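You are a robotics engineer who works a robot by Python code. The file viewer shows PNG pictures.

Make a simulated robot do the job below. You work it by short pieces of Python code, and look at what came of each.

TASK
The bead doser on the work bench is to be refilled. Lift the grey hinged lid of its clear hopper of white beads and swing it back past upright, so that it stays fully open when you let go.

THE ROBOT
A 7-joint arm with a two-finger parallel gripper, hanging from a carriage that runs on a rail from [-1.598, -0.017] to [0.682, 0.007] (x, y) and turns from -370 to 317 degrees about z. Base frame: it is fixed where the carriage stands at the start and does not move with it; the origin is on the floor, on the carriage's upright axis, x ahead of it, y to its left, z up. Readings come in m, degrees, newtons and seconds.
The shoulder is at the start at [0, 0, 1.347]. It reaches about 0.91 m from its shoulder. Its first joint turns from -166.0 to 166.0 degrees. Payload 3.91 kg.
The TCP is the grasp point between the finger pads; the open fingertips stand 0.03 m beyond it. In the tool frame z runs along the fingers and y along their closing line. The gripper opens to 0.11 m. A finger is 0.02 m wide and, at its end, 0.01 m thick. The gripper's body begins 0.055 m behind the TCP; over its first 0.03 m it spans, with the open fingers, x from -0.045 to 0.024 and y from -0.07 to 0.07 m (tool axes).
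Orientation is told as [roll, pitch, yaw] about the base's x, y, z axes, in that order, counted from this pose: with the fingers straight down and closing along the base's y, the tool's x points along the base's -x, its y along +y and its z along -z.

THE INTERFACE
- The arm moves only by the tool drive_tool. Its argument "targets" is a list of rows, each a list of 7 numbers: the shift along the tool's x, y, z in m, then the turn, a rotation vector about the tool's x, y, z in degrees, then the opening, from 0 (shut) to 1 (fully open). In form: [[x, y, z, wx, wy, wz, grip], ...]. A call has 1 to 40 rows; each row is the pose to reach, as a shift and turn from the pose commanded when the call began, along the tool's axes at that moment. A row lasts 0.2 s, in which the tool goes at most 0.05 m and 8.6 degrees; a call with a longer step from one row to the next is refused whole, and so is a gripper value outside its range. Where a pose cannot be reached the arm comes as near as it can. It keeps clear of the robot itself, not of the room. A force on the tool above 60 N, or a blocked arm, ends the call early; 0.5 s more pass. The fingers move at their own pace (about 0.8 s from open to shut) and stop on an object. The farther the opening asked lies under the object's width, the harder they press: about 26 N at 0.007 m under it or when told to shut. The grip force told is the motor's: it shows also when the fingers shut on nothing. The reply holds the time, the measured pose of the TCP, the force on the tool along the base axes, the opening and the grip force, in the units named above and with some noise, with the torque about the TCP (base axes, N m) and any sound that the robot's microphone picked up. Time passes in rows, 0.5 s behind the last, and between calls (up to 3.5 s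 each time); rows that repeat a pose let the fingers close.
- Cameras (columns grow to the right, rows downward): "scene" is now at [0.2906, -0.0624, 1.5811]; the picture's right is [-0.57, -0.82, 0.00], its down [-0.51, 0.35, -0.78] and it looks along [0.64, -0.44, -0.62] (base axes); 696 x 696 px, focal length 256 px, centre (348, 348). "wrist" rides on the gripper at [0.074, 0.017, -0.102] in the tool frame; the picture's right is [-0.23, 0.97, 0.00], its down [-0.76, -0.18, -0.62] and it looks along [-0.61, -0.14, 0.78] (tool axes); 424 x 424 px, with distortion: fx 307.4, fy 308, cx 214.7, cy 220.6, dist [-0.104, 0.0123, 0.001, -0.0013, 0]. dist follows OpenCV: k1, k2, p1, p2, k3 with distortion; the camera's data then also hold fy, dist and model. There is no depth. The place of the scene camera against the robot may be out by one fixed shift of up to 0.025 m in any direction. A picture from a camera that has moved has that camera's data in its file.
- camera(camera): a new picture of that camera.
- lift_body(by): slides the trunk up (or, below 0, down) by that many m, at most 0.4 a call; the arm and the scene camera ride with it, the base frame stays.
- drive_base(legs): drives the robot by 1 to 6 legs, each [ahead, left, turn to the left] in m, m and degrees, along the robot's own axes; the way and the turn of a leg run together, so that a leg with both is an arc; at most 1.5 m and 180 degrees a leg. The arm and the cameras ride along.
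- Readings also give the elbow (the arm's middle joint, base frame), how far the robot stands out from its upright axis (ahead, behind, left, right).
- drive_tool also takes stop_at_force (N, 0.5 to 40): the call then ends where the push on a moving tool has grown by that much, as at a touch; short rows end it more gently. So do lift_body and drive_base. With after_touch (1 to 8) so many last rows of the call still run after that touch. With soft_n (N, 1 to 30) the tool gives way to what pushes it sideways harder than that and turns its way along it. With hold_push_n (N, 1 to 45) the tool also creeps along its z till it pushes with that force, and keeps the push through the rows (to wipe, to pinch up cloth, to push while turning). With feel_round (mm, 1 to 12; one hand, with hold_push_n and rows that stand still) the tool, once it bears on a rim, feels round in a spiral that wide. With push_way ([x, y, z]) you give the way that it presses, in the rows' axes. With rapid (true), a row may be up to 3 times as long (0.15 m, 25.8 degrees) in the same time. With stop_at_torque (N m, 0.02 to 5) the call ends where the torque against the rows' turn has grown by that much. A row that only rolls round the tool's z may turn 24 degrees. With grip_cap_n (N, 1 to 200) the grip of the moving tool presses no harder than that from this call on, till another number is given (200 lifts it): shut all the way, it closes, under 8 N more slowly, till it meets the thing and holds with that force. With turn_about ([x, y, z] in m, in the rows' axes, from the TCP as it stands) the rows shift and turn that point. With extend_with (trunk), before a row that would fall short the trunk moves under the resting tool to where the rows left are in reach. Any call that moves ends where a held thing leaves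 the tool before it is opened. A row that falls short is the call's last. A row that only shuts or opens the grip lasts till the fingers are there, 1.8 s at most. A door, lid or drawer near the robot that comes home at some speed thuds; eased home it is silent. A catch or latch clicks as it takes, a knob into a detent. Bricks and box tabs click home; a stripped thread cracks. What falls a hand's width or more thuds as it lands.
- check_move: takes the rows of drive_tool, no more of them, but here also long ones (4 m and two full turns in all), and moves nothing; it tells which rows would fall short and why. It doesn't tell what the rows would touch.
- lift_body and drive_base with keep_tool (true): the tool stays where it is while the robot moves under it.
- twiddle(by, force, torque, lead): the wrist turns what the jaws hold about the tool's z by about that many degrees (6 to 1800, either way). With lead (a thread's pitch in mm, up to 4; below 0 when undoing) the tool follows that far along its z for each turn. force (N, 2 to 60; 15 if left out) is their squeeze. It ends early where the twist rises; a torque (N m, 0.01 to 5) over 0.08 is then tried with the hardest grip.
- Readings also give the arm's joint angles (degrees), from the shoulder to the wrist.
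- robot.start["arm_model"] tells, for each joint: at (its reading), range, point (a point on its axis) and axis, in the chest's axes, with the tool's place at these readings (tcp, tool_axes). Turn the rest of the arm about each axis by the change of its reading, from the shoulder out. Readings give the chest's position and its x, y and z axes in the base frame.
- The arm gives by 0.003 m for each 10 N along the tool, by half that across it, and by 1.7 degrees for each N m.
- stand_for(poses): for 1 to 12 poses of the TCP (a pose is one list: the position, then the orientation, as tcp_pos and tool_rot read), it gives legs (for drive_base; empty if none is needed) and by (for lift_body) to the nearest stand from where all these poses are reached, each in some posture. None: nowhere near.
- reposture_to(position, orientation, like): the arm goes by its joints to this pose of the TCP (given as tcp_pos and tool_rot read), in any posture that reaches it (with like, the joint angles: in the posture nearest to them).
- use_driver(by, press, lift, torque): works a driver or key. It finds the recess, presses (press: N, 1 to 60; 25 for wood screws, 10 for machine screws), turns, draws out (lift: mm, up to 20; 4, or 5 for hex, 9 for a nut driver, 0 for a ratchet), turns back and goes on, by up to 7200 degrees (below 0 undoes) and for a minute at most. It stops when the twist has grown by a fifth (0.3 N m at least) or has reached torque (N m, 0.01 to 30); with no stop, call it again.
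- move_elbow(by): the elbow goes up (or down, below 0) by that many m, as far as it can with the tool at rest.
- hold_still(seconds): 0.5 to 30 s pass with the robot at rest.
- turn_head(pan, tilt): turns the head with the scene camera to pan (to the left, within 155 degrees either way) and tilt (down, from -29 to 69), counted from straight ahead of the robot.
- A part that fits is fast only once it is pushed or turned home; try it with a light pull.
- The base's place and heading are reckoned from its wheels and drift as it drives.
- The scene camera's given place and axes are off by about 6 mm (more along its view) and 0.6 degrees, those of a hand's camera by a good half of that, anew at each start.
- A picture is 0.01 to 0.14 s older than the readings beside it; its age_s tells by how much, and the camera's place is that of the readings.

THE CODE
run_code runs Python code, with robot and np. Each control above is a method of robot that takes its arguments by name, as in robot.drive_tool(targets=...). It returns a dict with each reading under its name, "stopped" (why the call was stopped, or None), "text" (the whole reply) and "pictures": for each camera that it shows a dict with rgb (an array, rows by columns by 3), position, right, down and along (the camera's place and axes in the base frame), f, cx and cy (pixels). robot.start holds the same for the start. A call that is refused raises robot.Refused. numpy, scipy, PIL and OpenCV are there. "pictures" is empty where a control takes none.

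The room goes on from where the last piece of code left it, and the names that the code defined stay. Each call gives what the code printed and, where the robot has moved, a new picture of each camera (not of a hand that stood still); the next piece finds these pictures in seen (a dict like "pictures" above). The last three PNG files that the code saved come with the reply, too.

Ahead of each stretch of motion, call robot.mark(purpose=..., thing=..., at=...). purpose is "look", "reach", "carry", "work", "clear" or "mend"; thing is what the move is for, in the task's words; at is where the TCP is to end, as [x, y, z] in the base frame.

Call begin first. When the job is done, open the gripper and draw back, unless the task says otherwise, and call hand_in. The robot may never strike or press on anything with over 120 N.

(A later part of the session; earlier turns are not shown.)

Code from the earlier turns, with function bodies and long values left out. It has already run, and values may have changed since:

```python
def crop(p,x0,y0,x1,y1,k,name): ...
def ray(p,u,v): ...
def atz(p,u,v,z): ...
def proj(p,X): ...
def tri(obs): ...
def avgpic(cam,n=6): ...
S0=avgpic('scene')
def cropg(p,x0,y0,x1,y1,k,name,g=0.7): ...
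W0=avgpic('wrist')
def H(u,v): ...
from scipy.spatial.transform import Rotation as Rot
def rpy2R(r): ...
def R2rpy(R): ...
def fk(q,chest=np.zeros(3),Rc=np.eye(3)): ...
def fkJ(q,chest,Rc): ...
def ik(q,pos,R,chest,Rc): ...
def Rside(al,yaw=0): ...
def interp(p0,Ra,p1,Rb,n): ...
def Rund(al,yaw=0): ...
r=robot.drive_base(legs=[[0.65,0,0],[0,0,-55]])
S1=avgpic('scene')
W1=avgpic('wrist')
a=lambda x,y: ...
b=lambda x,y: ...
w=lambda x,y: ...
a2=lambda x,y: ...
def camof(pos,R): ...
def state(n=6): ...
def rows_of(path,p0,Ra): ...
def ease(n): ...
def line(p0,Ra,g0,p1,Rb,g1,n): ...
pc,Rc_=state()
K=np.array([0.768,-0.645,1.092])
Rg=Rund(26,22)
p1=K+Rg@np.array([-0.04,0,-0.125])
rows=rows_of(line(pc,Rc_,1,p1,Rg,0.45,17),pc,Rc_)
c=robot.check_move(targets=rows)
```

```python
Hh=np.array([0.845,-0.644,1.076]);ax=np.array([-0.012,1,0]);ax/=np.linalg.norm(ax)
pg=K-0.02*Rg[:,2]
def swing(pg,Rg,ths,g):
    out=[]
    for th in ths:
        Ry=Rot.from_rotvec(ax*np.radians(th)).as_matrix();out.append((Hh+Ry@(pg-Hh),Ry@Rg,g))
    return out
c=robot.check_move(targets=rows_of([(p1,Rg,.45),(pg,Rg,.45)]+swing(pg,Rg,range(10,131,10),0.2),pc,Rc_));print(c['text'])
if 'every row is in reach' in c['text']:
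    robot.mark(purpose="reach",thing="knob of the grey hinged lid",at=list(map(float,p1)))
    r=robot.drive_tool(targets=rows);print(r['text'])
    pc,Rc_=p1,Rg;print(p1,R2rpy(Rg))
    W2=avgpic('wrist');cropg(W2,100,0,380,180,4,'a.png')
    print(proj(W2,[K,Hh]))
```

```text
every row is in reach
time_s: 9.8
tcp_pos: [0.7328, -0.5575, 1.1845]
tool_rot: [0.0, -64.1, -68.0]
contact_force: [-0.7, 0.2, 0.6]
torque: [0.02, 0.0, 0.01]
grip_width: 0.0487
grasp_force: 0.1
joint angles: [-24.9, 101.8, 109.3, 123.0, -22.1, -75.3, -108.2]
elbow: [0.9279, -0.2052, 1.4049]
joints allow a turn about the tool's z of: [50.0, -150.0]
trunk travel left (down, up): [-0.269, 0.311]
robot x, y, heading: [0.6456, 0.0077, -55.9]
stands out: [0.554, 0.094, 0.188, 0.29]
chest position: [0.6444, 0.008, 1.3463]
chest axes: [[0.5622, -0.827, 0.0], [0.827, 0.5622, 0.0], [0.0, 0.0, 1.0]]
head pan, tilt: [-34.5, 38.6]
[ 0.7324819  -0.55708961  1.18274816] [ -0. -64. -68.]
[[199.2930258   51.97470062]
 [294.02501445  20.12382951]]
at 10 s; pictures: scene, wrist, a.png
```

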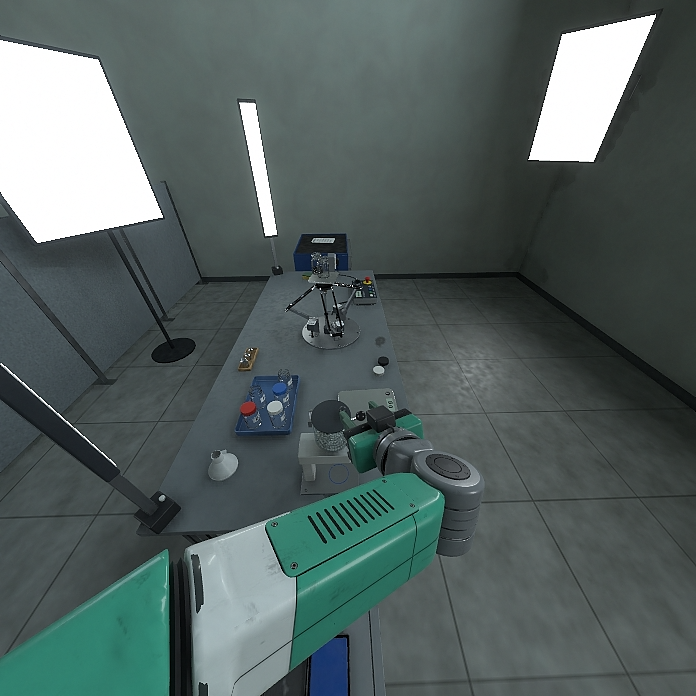

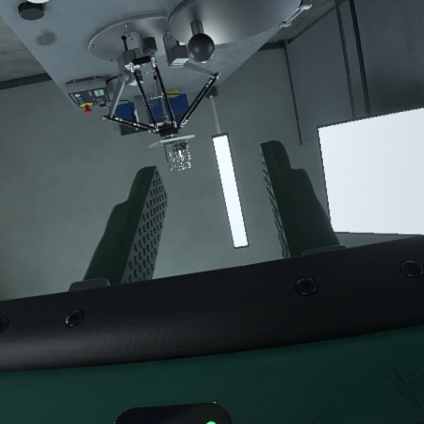

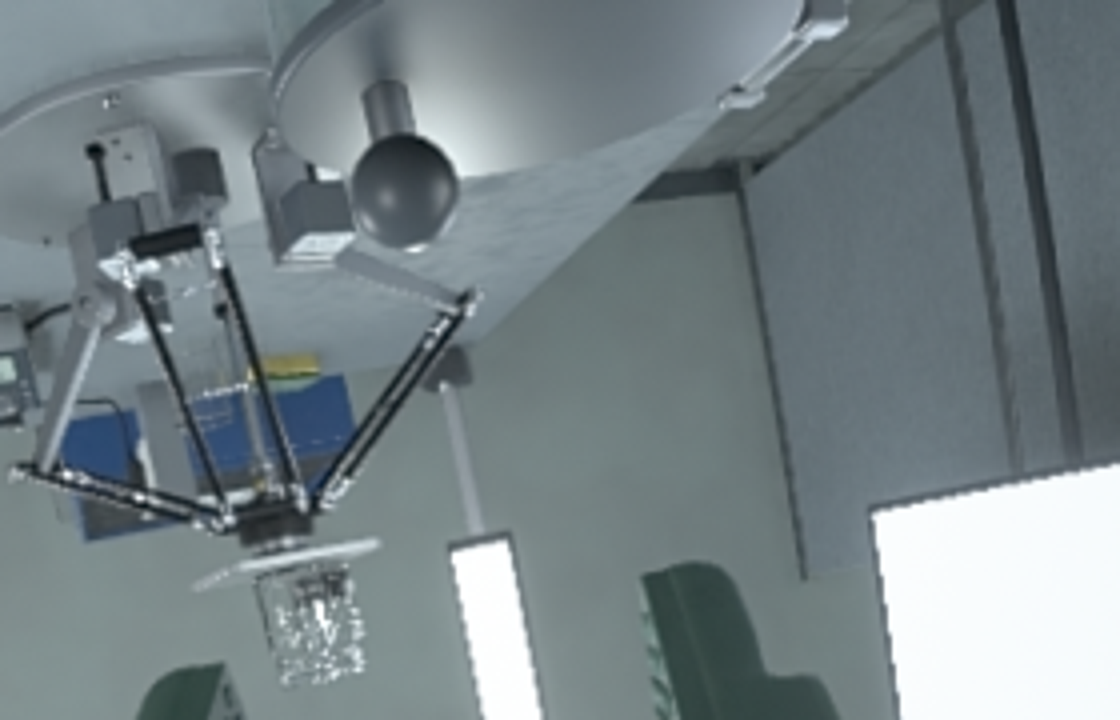

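```python
w2=lambda x,y:(W2,100+x/4-.5,y/4-.5)
K,e=tri([a(628,289),w2(404,192)]);print(K,e)
p2=K+Rg@np.array([-0.003,0,-0.065])
robot.mark(purpose="reach",thing="knob of the grey hinged lid",at=list(map(float,p2)))
r=robot.drive_tool(targets=rows_of(line(pc,Rc_,.45,p2,Rg,0.42,5),pc,Rc_));print(r['text'])
pc=p2;print(p2)
W3=avgpic('wrist');cropg(W3,140,20,380,200,5,'a.png')
print(proj(W3,[K,Hh]))
```

```text
[ 0.76934943 -0.65115462  1.08781687] [array([-0.8,  0.4]), array([-2.6,  1.5])]
time_s: 11.3
tcp_pos: [0.7484, -0.5982, 1.1206]
tool_rot: [0.1, -64.1, -67.9]
contact_force: [-0.6, 0.4, -0.3]
torque: [-0.01, 0.02, 0.0]
grip_width: 0.0458
grasp_force: 0.0
joint angles: [-20.7, 94.4, 115.4, 111.1, -14.8, -69.6, -109.0]
elbow: [0.9147, -0.2251, 1.3637]
joints allow a turn about the tool's z of: [90.0, -140.0]
trunk travel left (down, up): [-0.269, 0.311]
robot x, y, heading: [0.6456, 0.0077, -55.9]
stands out: [0.596, 0.094, 0.166, 0.301]
chest position: [0.6435, 0.0064, 1.3496]
chest axes: [[0.5622, -0.827, 0.0001], [0.827, 0.5622, 0.0], [-0.0001, 0.0, 1.0]]
head pan, tilt: [-34.5, 38.6]
[ 0.74795696 -0.5982064   1.11900737]
[[210.91928187 135.63451948]
 [325.72905797  94.19999736]]
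at 11 s; pictures: scene, wrist, a.png
```

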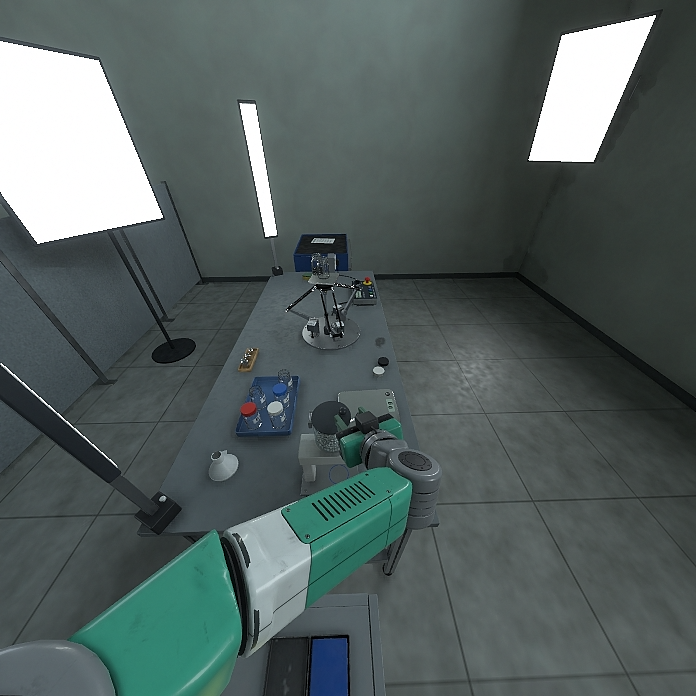

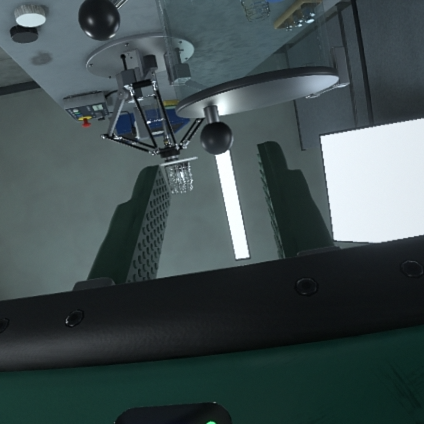

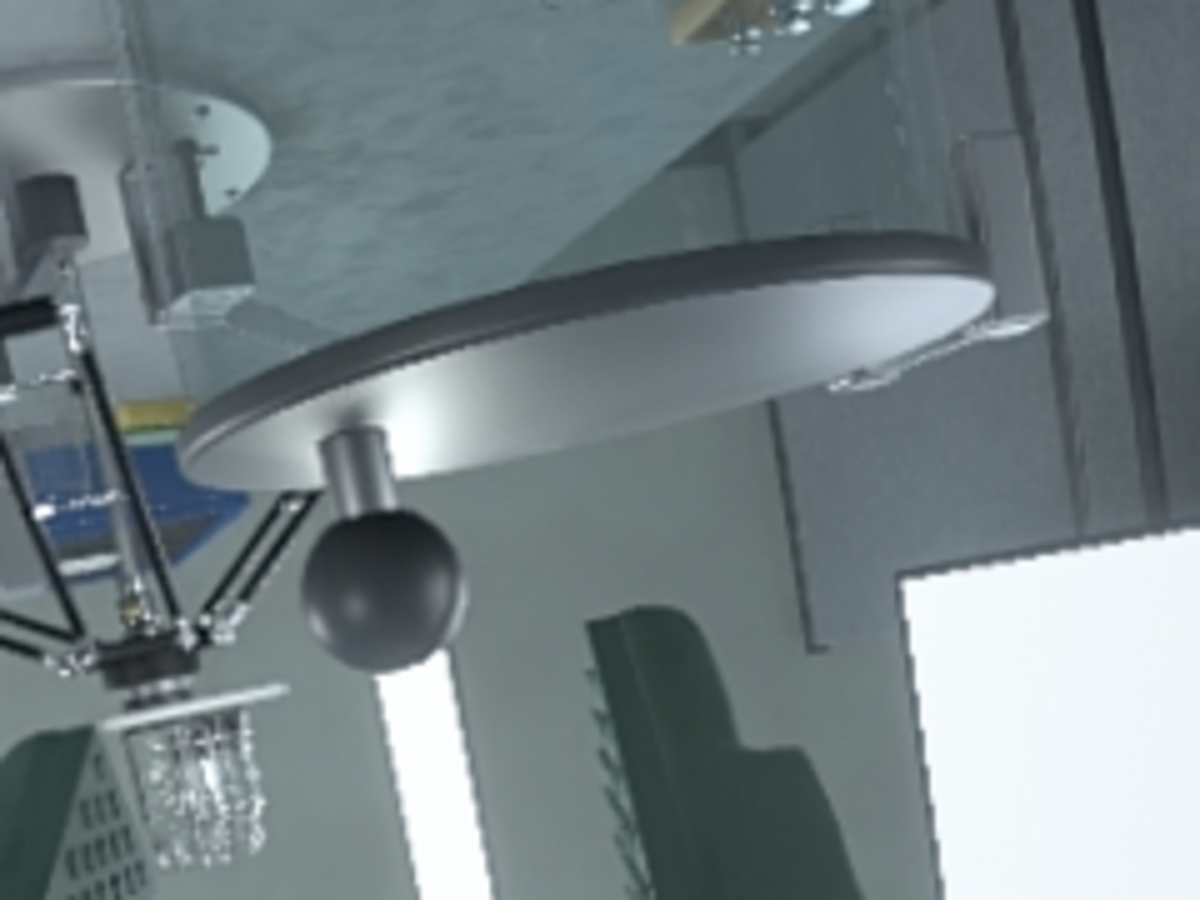

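```python
w3=lambda x,y:(W3,140+x/5-.5,20+y/5-.5)
K,e=tri([w3(385,589),w2(404,192)]);print('knob',K,e)
print('diam',165/5/307.4*np.linalg.norm(K-W3['position'])*0.97)
print('stem foot',tri([w3(352,437),w2(385,93)]))
print('near pin end',tri([w3(1020,312),w2(825,22)]))
print('far pin end',tri([w3(860,372),w2(742,92)]))
from scipy.optimize import least_squares
rim3=[(187,467),(250,487),(450,472),(600,440),(750,405),(900,355),(994,293),(900,276),(750,282),(600,310),(450,352),(300,405),(220,443)]
rim2=[(280,120),(300,152),(340,172),(480,177),(560,164),(640,141),(720,105),(775,62),(800,20),(300,65),(340,28)]
def res(x):
    out=[]
    for f,rim in((w3,rim3),(w2,rim2)):
        t=np.linspace(0,2*np.pi,1500);C=np.c_[x[0]+x[3]*np.cos(t),x[1]+x[3]*np.sin(t),x[2]+0*t]
        uv=proj(f(0,0)[0],C)
        for pt in rim:
            out.append(np.min(np.linalg.norm(uv-np.array(f(*pt)[1:]),axis=1)))
    return out
f=least_squares(res,[0.797,-0.645,1.068,0.048],diff_step=2e-4,x_scale=.001);print(f.x,np.round(f.fun,1))
L=f.x
print('scene at lid z',[atz(*a(x,y),L[2]).round(4) for x,y in[(524,346),(348,350),(702,340),(331,388),(339,300)]])
cropg(W3,280,30,360,110,12,'a.png');cropg(W2,260,0,330,50,12,'b.png')
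T3=rpy2R(r['tool_rot']);P3=np.array(r['tcp_pos'])
print('knob in tool',T3.T@(K-P3))
print('tips',proj(W3,[P3+T3@np.array([x,y,0.03]) for y in(-.0229,.0229) for x in(.01,.007,-.007)]))
```

```text
knob [ 0.76932773 -0.64291775  1.08980579] [array([-0.9,  0.2]), array([ 0.7, -0.2])]
diam 0.01802092131217988
stem foot (array([ 0.76936144, -0.64286931,  1.07327064]), [array([-0.5,  0.1]), array([ 0.4, -0.1])])
near pin end (array([ 0.84496516, -0.62670836,  1.07310469]), [array([-0.2,  0.1]), array([ 0.1, -0.1])])
far pin end (array([ 0.84408566, -0.65620321,  1.07264335]), [array([ 0.9, -0.4]), array([-0.8,  0.4])])
[ 0.79745949 -0.64370339  1.07283874  0.04550016] [0.2 1.2 0.1 0.3 0.3 0.1 0.8 1.2 0.4 0.4 0.4 0.8 0.6 0.3 0.8 0.8 0.5 0.1 0.7 1.3 1.  0.2 1.2 1.1]
scene at lid z [array([ 0.7952, -0.6456,  1.0728]), array([ 0.8417, -0.6445,  1.0728]), array([ 0.748 , -0.6473,  1.0728]), array([ 0.8449, -0.6327,  1.0728]), array([ 0.8459, -0.6608,  1.0728])]
knob in tool [0.00616431 0.00246534 0.05780877]
tips [[162.33874279 165.0636934 ]
 [164.34270759 170.4185344 ]
 [173.15429221 193.90323195]
 [257.09127641 144.96334484]
 [258.05390165 150.7918503 ]
 [262.21119588 176.29303122]]
at 11 s; pictures: a.png, b.png
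```

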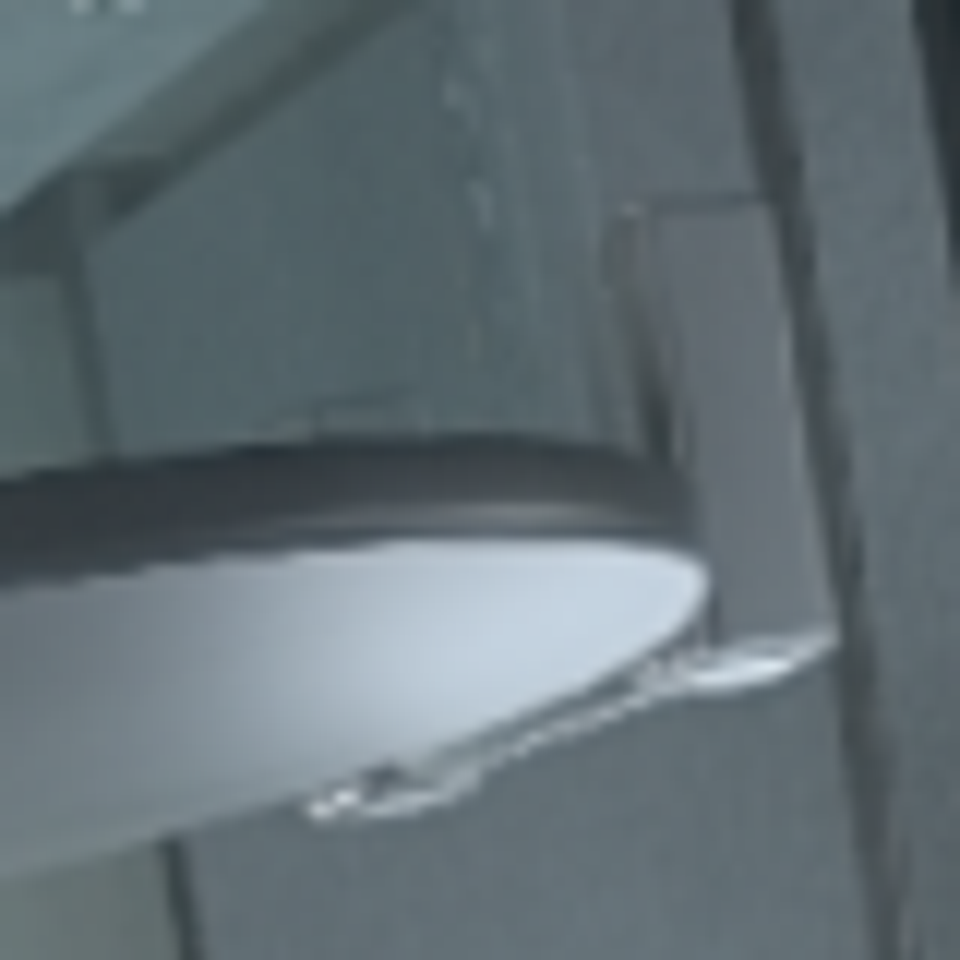

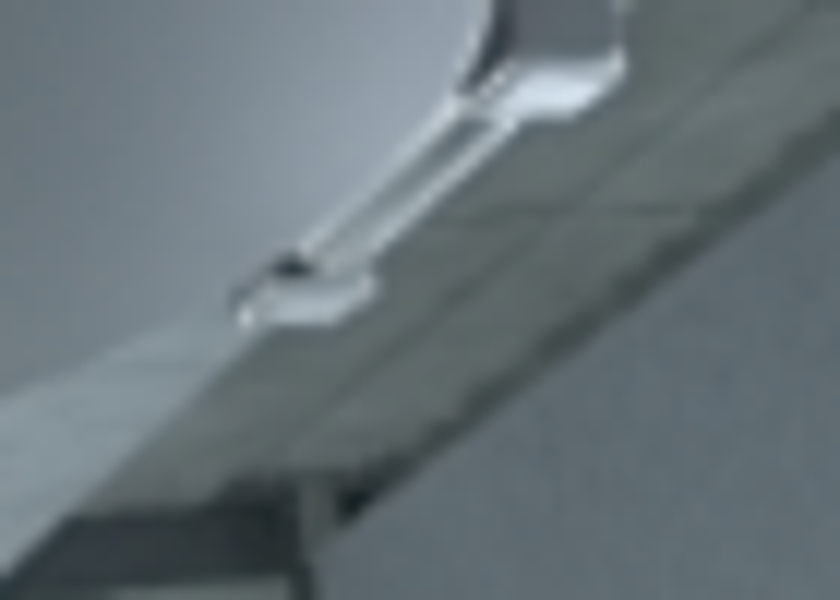

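```python
pc=P3.copy()
pg=K-0.021*Rg[:,2]+0.0005*Rg[:,1]
robot.mark(purpose="reach",thing="knob of the grey hinged lid",at=list(map(float,pg)))
r=robot.drive_tool(targets=rows_of(line(pc,Rc_,.42,pg,Rg,0.32,5),pc,Rc_),stop_at_force=6);print(r['text'])
pc=pg;print(pg)
W4=avgpic('wrist');cropg(W4,140,60,400,270,4,'a.png')
print(proj(W4,[K]))
```

```text
time_s: 13.2
tcp_pos: [0.7619, -0.6237, 1.0994]
tool_rot: [0.1, -64.0, -68.2]
contact_force: [-0.3, 0.1, -0.4]
torque: [-0.02, -0.02, 0.0]
grip_width: 0.0359
grasp_force: 0.0
joint angles: [-19.1, 92.6, 116.8, 104.2, -13.5, -64.7, -108.6]
elbow: [0.9077, -0.2328, 1.3463]
joints allow a turn about the tool's z of: [310.0, -140.0]
trunk travel left (down, up): [-0.269, 0.311]
robot x, y, heading: [0.6456, 0.0077, -55.9]
stands out: [0.625, 0.094, 0.156, 0.304]
chest position: [0.6454, 0.0076, 1.3467]
chest axes: [[0.5622, -0.827, 0.0], [0.827, 0.5622, 0.0001], [-0.0001, -0.0001, 1.0]]
head pan, tilt: [-34.5, 38.6]
[ 0.76272074 -0.62523015  1.09901159]
[[212.3095173  182.51519579]]
at 13 s; pictures: scene, wrist, a.png
```

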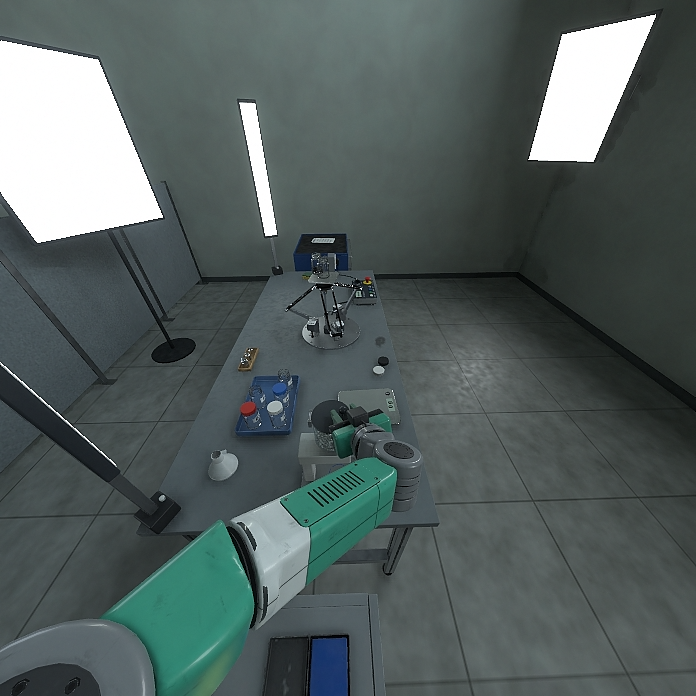

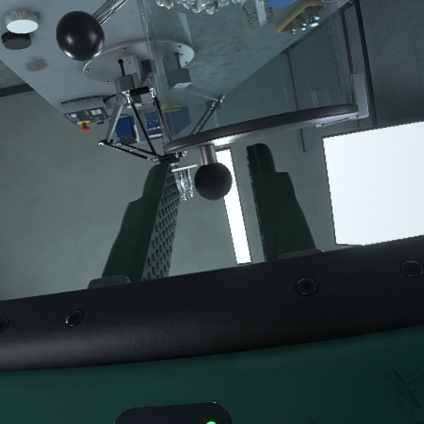

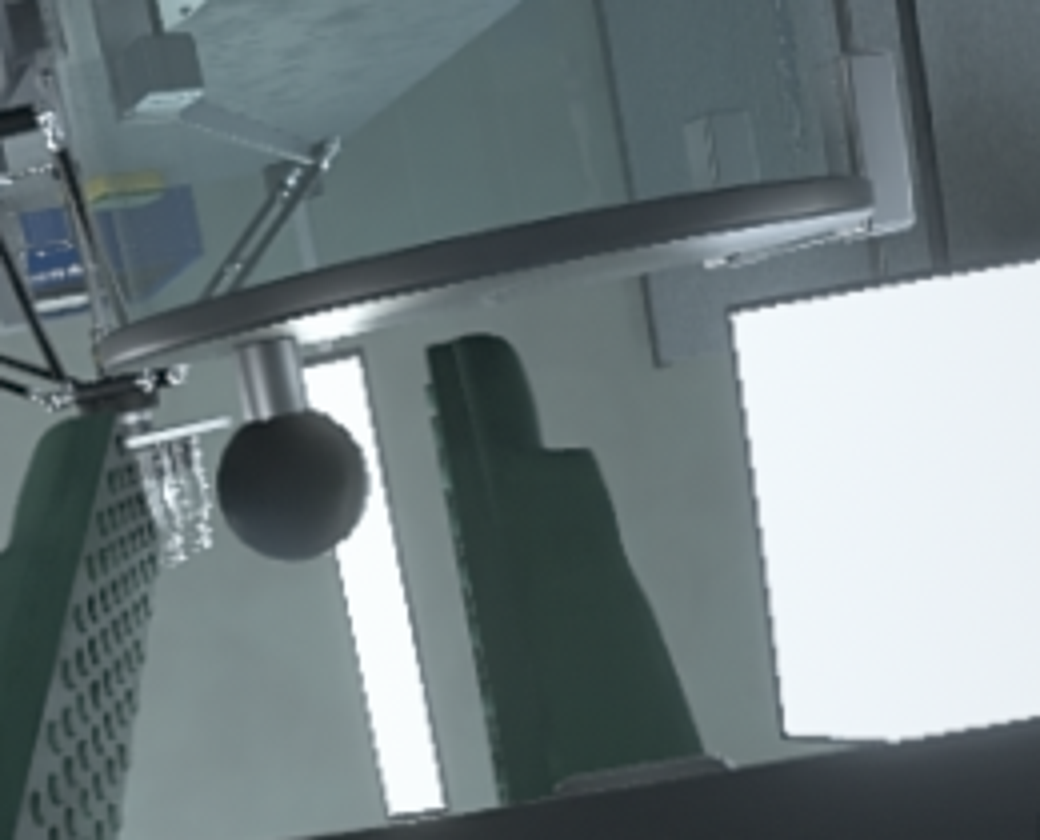

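```python
pc=np.array(r['tcp_pos'])
d=np.array([0,0.001,0.002]);pg=pc+Rg@d
robot.mark(purpose="reach",thing="knob of the grey hinged lid",at=list(map(float,pg)))
r=robot.drive_tool(targets=[[*d,0.25],[*d,0.0],[*d,0.0],[*d,0.0]],grip_cap_n=20);print(r['text'])
pc=pg;print(pg)
W5=avgpic('wrist');cropg(W5,140,60,400,270,4,'a.png')
```

```text
Traceback (most recent call last):
  File "code15", line 5, in <module>
    r=robot.drive_tool(targets=[[*d,0.25],[*d,0.0],[*d,0.0],[*d,0.0]],grip_cap_n=20);print(r['text'])
Refused: a row must be a list of 7 entries
at 13 s; pictures: none, as the robot has not moved
```

```python
r=robot.drive_tool(targets=[[0,0.001,0.002,0,0,0,g] for g in(0.25,0,0)],grip_cap_n=20);print(r['text'])
pc=pg;print(pg)
W5=avgpic('wrist');cropg(W5,140,60,400,270,4,'a.png')
```

```text
time_s: 14.9
tcp_pos: [0.7642, -0.6245, 1.0979]
tool_rot: [0.2, -64.0, -68.3]
contact_force: [-0.6, -0.6, 0.3]
mean force: [-0.18, 0.01, 0.13]
torque: [0.0, -0.01, 0.0]
grip_width: 0.0181
grasp_force: 17.3
joint angles: [-19.0, 92.4, 116.8, 103.8, -13.4, -64.3, -108.4]
elbow: [0.9046, -0.2326, 1.344]
joints allow a turn about the tool's z of: [310.0, -140.0]
trunk travel left (down, up): [-0.269, 0.311]
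robot x, y, heading: [0.6456, 0.0077, -55.9]
stands out: [0.625, 0.094, 0.155, 0.304]
chest position: [0.6453, 0.0075, 1.3467]
chest axes: [[0.5622, -0.827, 0.0], [0.827, 0.5622, 0.0], [0.0, 0.0, 1.0]]
head pan, tilt: [-34.5, 38.6]
[ 0.76350057 -0.62499209  1.09852326]
at 15 s; pictures: scene, wrist, a.png
```

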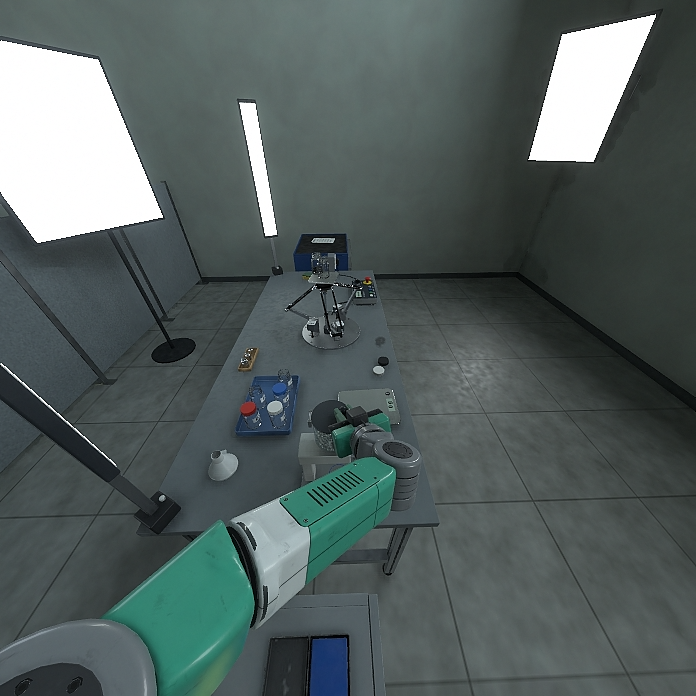

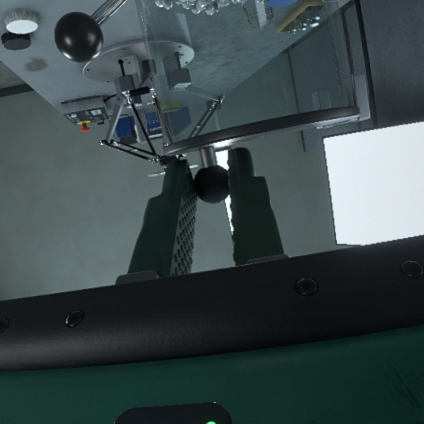

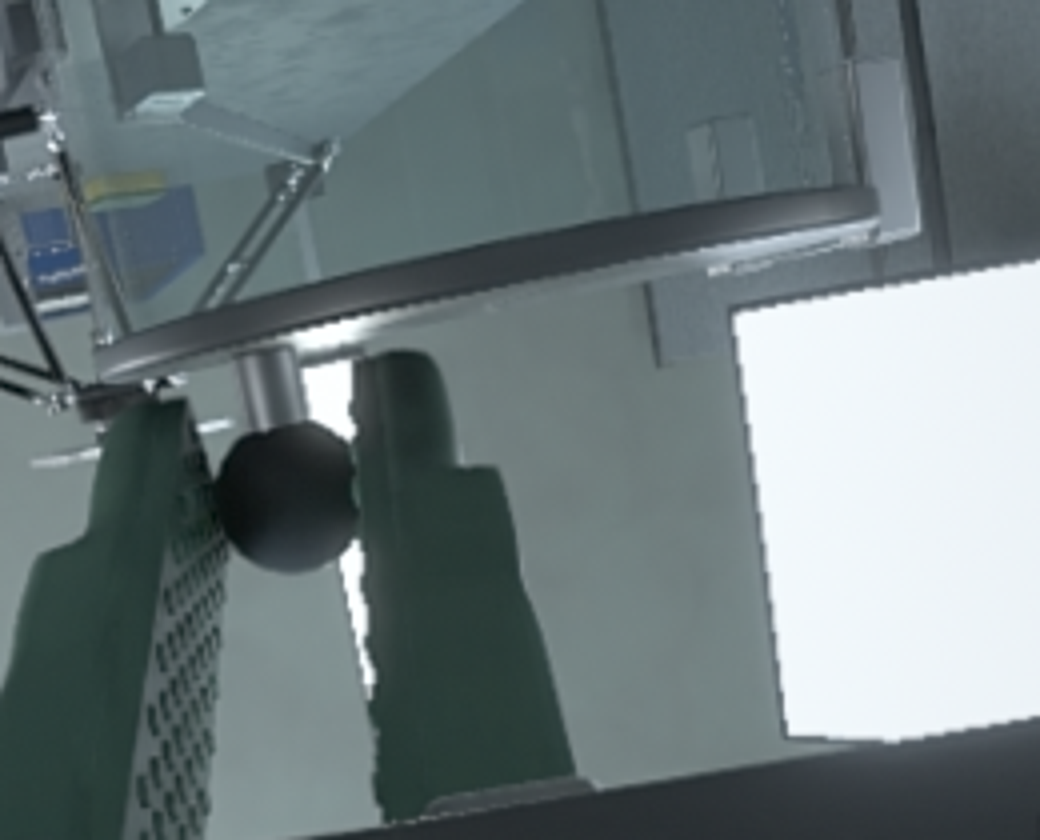

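```python
w5=lambda x,y:(W5,140+x/4-.5,60+y/4-.5)
h2=lambda x,y:(W2,260+x/12-.5,y/12-.5)
h3=lambda x,y:(W3,280+x/12-.5,30+y/12-.5)
print('rear top corner',tri([h2(624,58),h3(836,630),w5(919,231)]))
print('front top corner',tri([h2(512,68),h3(700,648)]))
print('rear bottom',tri([h3(772,203),w5(899,60)]))
print('far front top',tri([h2(240,325),h3(308,820),w5(707,274)]))
print('knob',tri([w3(385,589),w2(404,192),w5(290,497)]))
for z in(1.069,1.070,1.071): print(atz(*h2(410,185),z),atz(*h2(480,118),z),atz(*h2(340,252),z))
```

```text
rear top corner (array([ 0.84871507, -0.62679868,  1.07335165]), [array([-1.1,  0.9]), array([-0.7, -0.2]), array([ 2.4, -0.8])])
front top corner (array([ 0.84142291, -0.62663302,  1.07343661]), [array([-0.5,  0.3]), array([ 0.6, -0.3])])
rear bottom (array([ 0.85304012, -0.63169033,  1.05240011]), [array([-0.8,  0.6]), array([ 0.9, -0.7])])
far front top (array([ 0.84211136, -0.66226424,  1.07332849]), [array([-1. ,  0.7]), array([-0.2, -0.8]), array([1.5, 0.1])])
knob (array([ 0.76940715, -0.64397047,  1.08948927]), [array([-1.4, -0.2]), array([ 0.3, -0. ]), array([1.1, 0.3])])
[ 0.85050801 -0.65130522  1.069     ] [ 0.85020523 -0.64224088  1.069     ] [ 0.85080929 -0.66098583  1.069     ]
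[ 0.84892138 -0.64898678  1.07      ] [ 0.84862184 -0.64001929  1.07      ] [ 0.84921945 -0.65856397  1.07      ]
[ 0.84733476 -0.64666835  1.071     ] [ 0.84703845 -0.6377977   1.071     ] [ 0.84762961 -0.65614211  1.071     ]
at 15 s; pictures: none, as the robot has not moved
```

```python
Hh=np.array([0.846,-0.644,1.0712]);ax=np.array([-0.012,1,0]);ax/=np.linalg.norm(ax)
pg=np.array([0.7638,-0.6247,1.0982]);Rg0=rpy2R([0.1,-64,-68.2]);pc,Rc_=pg,Rg0
ths=[1.5,4.5]+list(np.arange(9,86,4.5))+[88.5,90]
path=swing(pg,Rg0,ths,0.0)
robot.mark(purpose="work",thing="grey hinged lid of the hopper",at=list(map(float,path[-1][0])))
r=robot.drive_tool(targets=rows_of(path,pc,Rc_),stop_at_force=12);print(r['text'],r['stopped'])
print(path[-1][0],R2rpy(path[-1][1]))
def ang(r): return Rot.from_matrix(rpy2R(r['tool_rot'])@Rg0.T).as_rotvec(degrees=True)
print(ang(r))
W6=avgpic('wrist');cropg(W6,140,60,424,270,4,'a.png')
```

```text
time_s: 20.9
tcp_pos: [0.8745, -0.6241, 1.1562]
tool_rot: [-71.5, 9.2, -23.9]
contact_force: [0.9, 0.8, 7.9]
torque: [-0.21, 0.14, 0.01]
grip_width: 0.0181
grasp_force: 17.9
joint angles: [-31.0, 105.1, 131.2, 83.6, -61.7, 27.3, -141.8]
elbow: [0.9484, -0.1679, 1.415]
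joints allow a turn about the tool's z of: [360.0, -30.0]
trunk travel left (down, up): [-0.269, 0.311]
robot x, y, heading: [0.6456, 0.0077, -55.9]
stands out: [0.679, 0.097, 0.24, 0.199]
chest position: [0.6456, 0.0072, 1.3471]
chest axes: [[0.5623, -0.8269, 0.0004], [0.8269, 0.5623, 0.0], [-0.0002, 0.0003, 1.0]]
head pan, tilt: [-34.5, 38.6] None
[ 0.87275465 -0.62339254  1.1531625 ] [-70.76114118   9.08510219 -23.77771381]
[-1.56516445 90.39412287 -0.4880831 ]
at 21 s; pictures: scene, wrist, a.png
```

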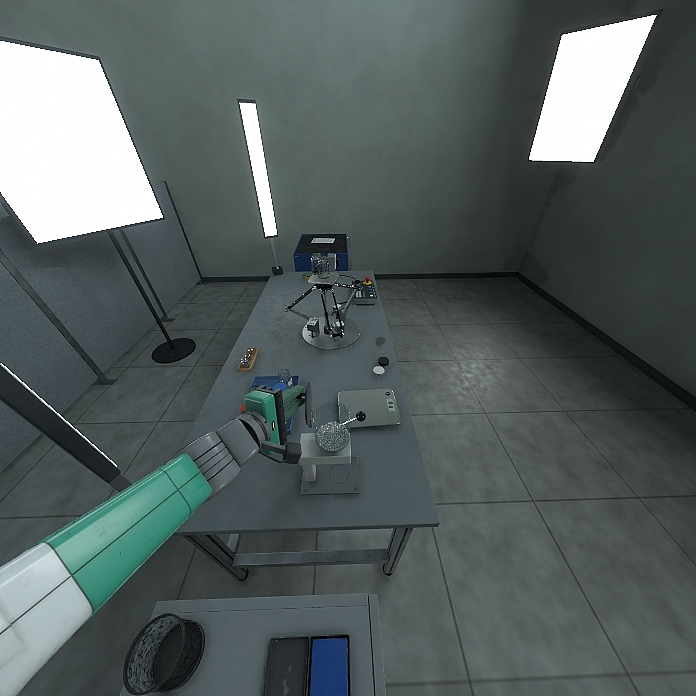

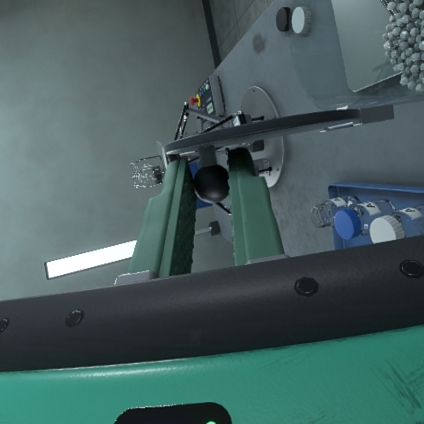

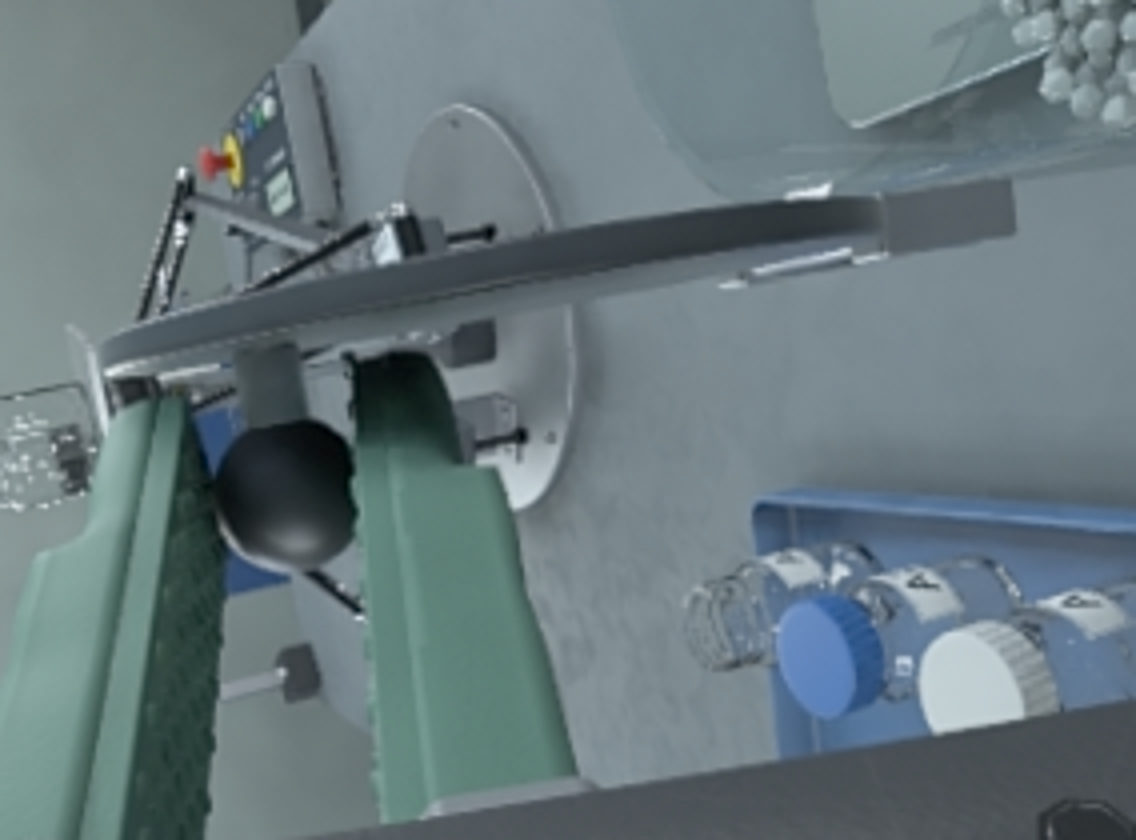

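```python
pc,Rc_=path[-1][:2]
Hh=np.array([0.8478,-0.644,1.0721]);ax=np.array([-0.008,1,0]);ax/=np.linalg.norm(ax)
pa=swing(pg,Rg0,[92,94,96],0.0);pb=swing(pg,Rg0,np.arange(97.5,133,1.5),0.0)
print(robot.check_move(targets=rows_of(pa+pb,pc,Rc_))['text'])
robot.mark(purpose="work",thing="grey hinged lid of the hopper",at=list(map(float,swing(pg,Rg0,[112],0)[0][0])))
r=robot.drive_tool(targets=rows_of(pa,pc,Rc_),stop_at_force=12);print(r['tcp_pos'],pa[-1][0],r['contact_force'],r['stopped'],ang(r))
if r['stopped'] is None and np.linalg.norm(r['contact_force'])<5:
    pc,Rc_=pa[-1][:2]
    r=robot.drive_tool(targets=rows_of(pb,pc,Rc_),stop_at_force=3.5);print(r['text'],r['stopped'],ang(r))
W7=avgpic('wrist');cropg(W7,140,60,424,270,4,'a.png')
```

```text
every row is in reach
[0.8824, -0.6257, 1.1535] [ 0.88236012 -0.62375152  1.15275542] [0.5, 1.4, 2.8] None [-1.17884439 95.90062466 -0.16265238]
time_s: 22.9
tcp_pos: [0.8857, -0.6253, 1.1525]
tool_rot: [-74.3, 16.3, -24.6]
contact_force: [0.6, -1.0, 0.5]
torque: [-0.01, -0.06, 0.02]
grip_width: 0.0181
grasp_force: 18.6
joint angles: [-30.2, 103.3, 133.4, 79.3, -60.5, 34.1, -149.5]
elbow: [0.9494, -0.1697, 1.4039]
joints allow a turn about the tool's z of: [360.0, -20.0]
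trunk travel left (down, up): [-0.269, 0.311]
robot x, y, heading: [0.6457, 0.0077, -55.9]
stands out: [0.686, 0.097, 0.237, 0.188]
chest position: [0.6455, 0.0074, 1.347]
chest axes: [[0.5622, -0.827, 0.0002], [0.827, 0.5622, 0.0001], [-0.0002, 0.0001, 1.0]]
head pan, tilt: [-34.5, 38.6]
stopped in row 3: the force on the tool changed by as much as was asked; the commanded pose now lies on the row's line, as far along as the tool got stopped in row 3: the force on the tool changed by as much as was asked; the commanded pose now lies on the row's line, as far along as the tool got [-1.22165105 97.98894793 -0.11444262]
at 23 s; pictures: scene, wrist, a.png
```

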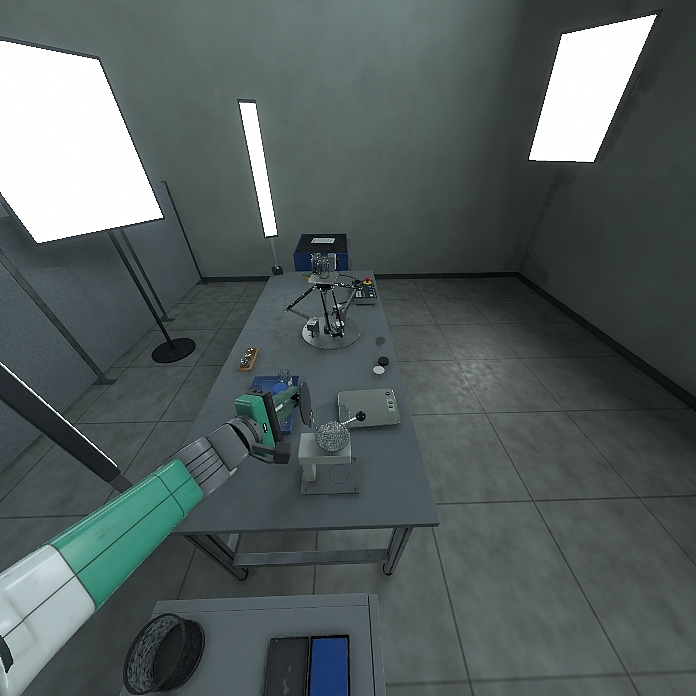

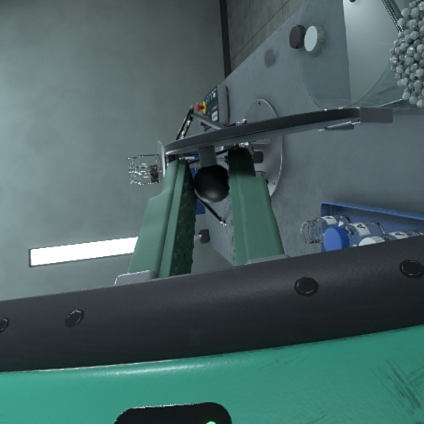

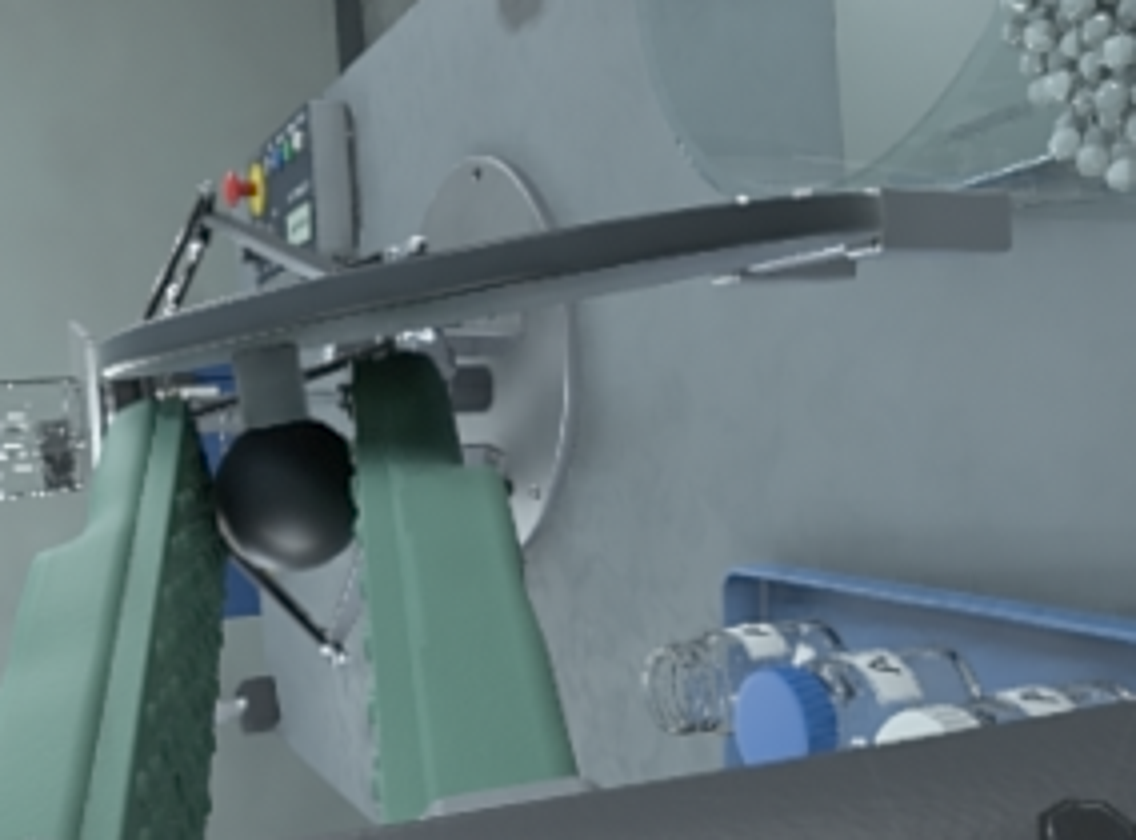

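```python
pc,Rc_=np.array(r['tcp_pos']),rpy2R(r['tool_rot'])
pb=swing(pc,Rc_,np.arange(1.5,34,1.5),0.0)
robot.mark(purpose="work",thing="grey hinged lid of the hopper",at=list(map(float,pb[9][0])))
r=robot.drive_tool(targets=rows_of(pb,pc,Rc_),stop_at_force=6);print(r['text'],ang(r))
W7=avgpic('wrist');cropg(W7,140,60,424,270,4,'a.png')
```

```text
time_s: 25.7
tcp_pos: [0.9026, -0.624, 1.1408]
tool_rot: [-81.7, 30.8, -27.8]
contact_force: [0.8, 1.1, 2.5]
torque: [0.04, 0.1, -0.01]
grip_width: 0.0181
grasp_force: 18.1
joint angles: [-29.4, 97.3, 134.8, 70.7, -59.7, 45.8, -162.6]
elbow: [0.9503, -0.1768, 1.3631]
joints allow a turn about the tool's z of: [360.0, -10.0]
trunk travel left (down, up): [-0.269, 0.311]
robot x, y, heading: [0.6457, 0.0077, -55.9]
stands out: [0.697, 0.096, 0.234, 0.175]
chest position: [0.6455, 0.0073, 1.347]
chest axes: [[0.5623, -0.827, 0.0002], [0.827, 0.5623, 0.0], [-0.0002, 0.0002, 1.0]]
head pan, tilt: [-34.5, 38.6]
stopped in row 11: the force on the tool changed by as much as was asked; the commanded pose now lies on the row's line, as far along as the tool got [ -0.86663278 113.98286772   0.15145904]
at 26 s; pictures: scene, wrist, a.png
```

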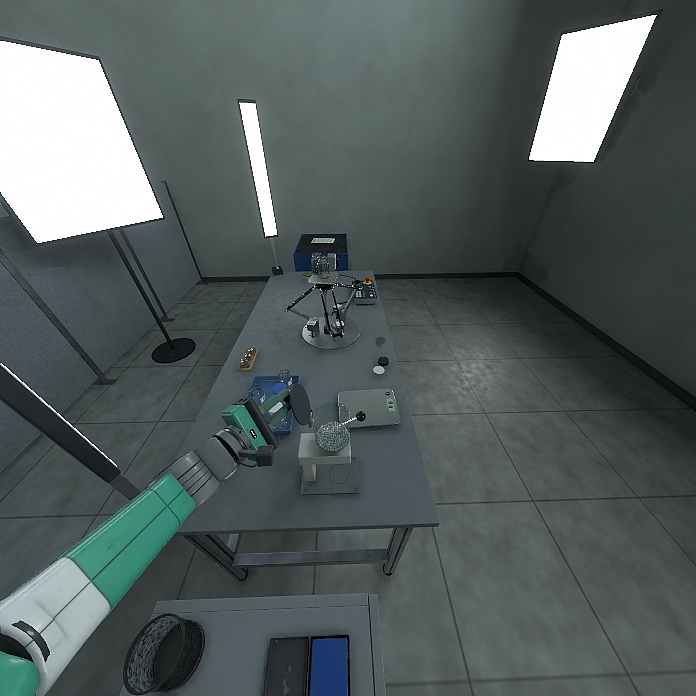

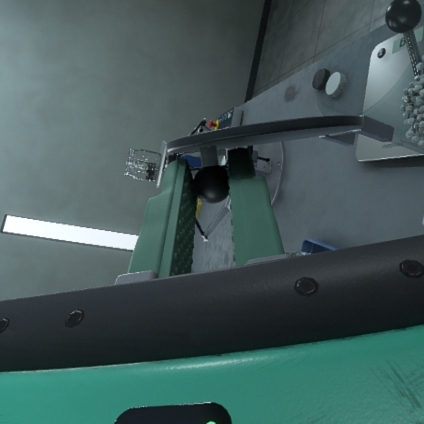

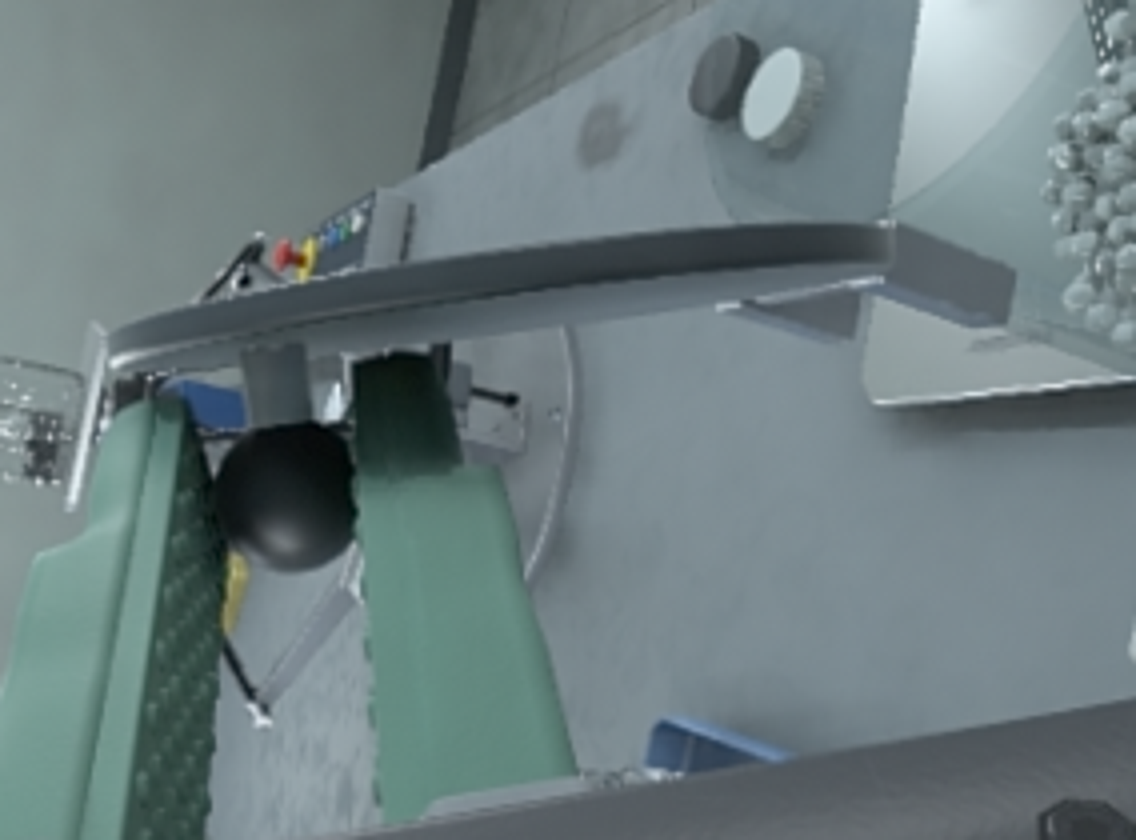

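```python
pc,Rc_=np.array(r['tcp_pos']),rpy2R(r['tool_rot'])
kn=pc+0.021*Rc_[:,2];tg=np.cross(ax,kn-Hh);tg/=np.linalg.norm(tg);print(kn,tg)
pb=[(pc+tg*s,Rc_,0.0) for s in(0.001,0.002,0.002,0.002,0.002)]
robot.mark(purpose="work",thing="grey hinged lid of the hopper",at=list(map(float,pb[-1][0])))
r=robot.drive_tool(targets=rows_of(pb,pc,Rc_),stop_at_force=10);print(r['text'],ang(r))
print('moved',(np.array(r['tcp_pos'])-pc)@tg,'force along',np.array(r['contact_force'])@tg)
pc=pb[-1][0]
W8=avgpic('wrist');cropg(W8,140,60,424,270,4,'a.png')
```

```text
[ 0.89153538 -0.64165768  1.13819608] [ 0.83383199  0.00667066 -0.55197799]
time_s: 26.9
tcp_pos: [0.9031, -0.624, 1.1404]
tool_rot: [-82.1, 30.9, -28.1]
contact_force: [-2.0, 1.7, 6.8]
mean force: [-1.78, 2.05, 5.87]
torque: [-0.04, 0.05, -0.05]
grip_width: 0.0181
grasp_force: 17.9
joint angles: [-29.4, 97.1, 134.8, 70.3, -59.5, 46.3, -162.8]
elbow: [0.9491, -0.1725, 1.3641]
joints allow a turn about the tool's z of: [360.0, -10.0]
trunk travel left (down, up): [-0.269, 0.311]
robot x, y, heading: [0.6456, 0.0077, -55.9]
stands out: [0.697, 0.096, 0.234, 0.174]
chest position: [0.6453, 0.0074, 1.3471]
chest axes: [[0.5622, -0.827, 0.0001], [0.827, 0.5622, -0.0001], [0.0, 0.0002, 1.0]]
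head pan, tilt: [-34.5, 38.6] [ -0.93837657 114.23360707  -0.16320802]
moved 0.0006377071953307516 force along -5.409774238752318
at 27 s; pictures: scene, wrist, a.png
```

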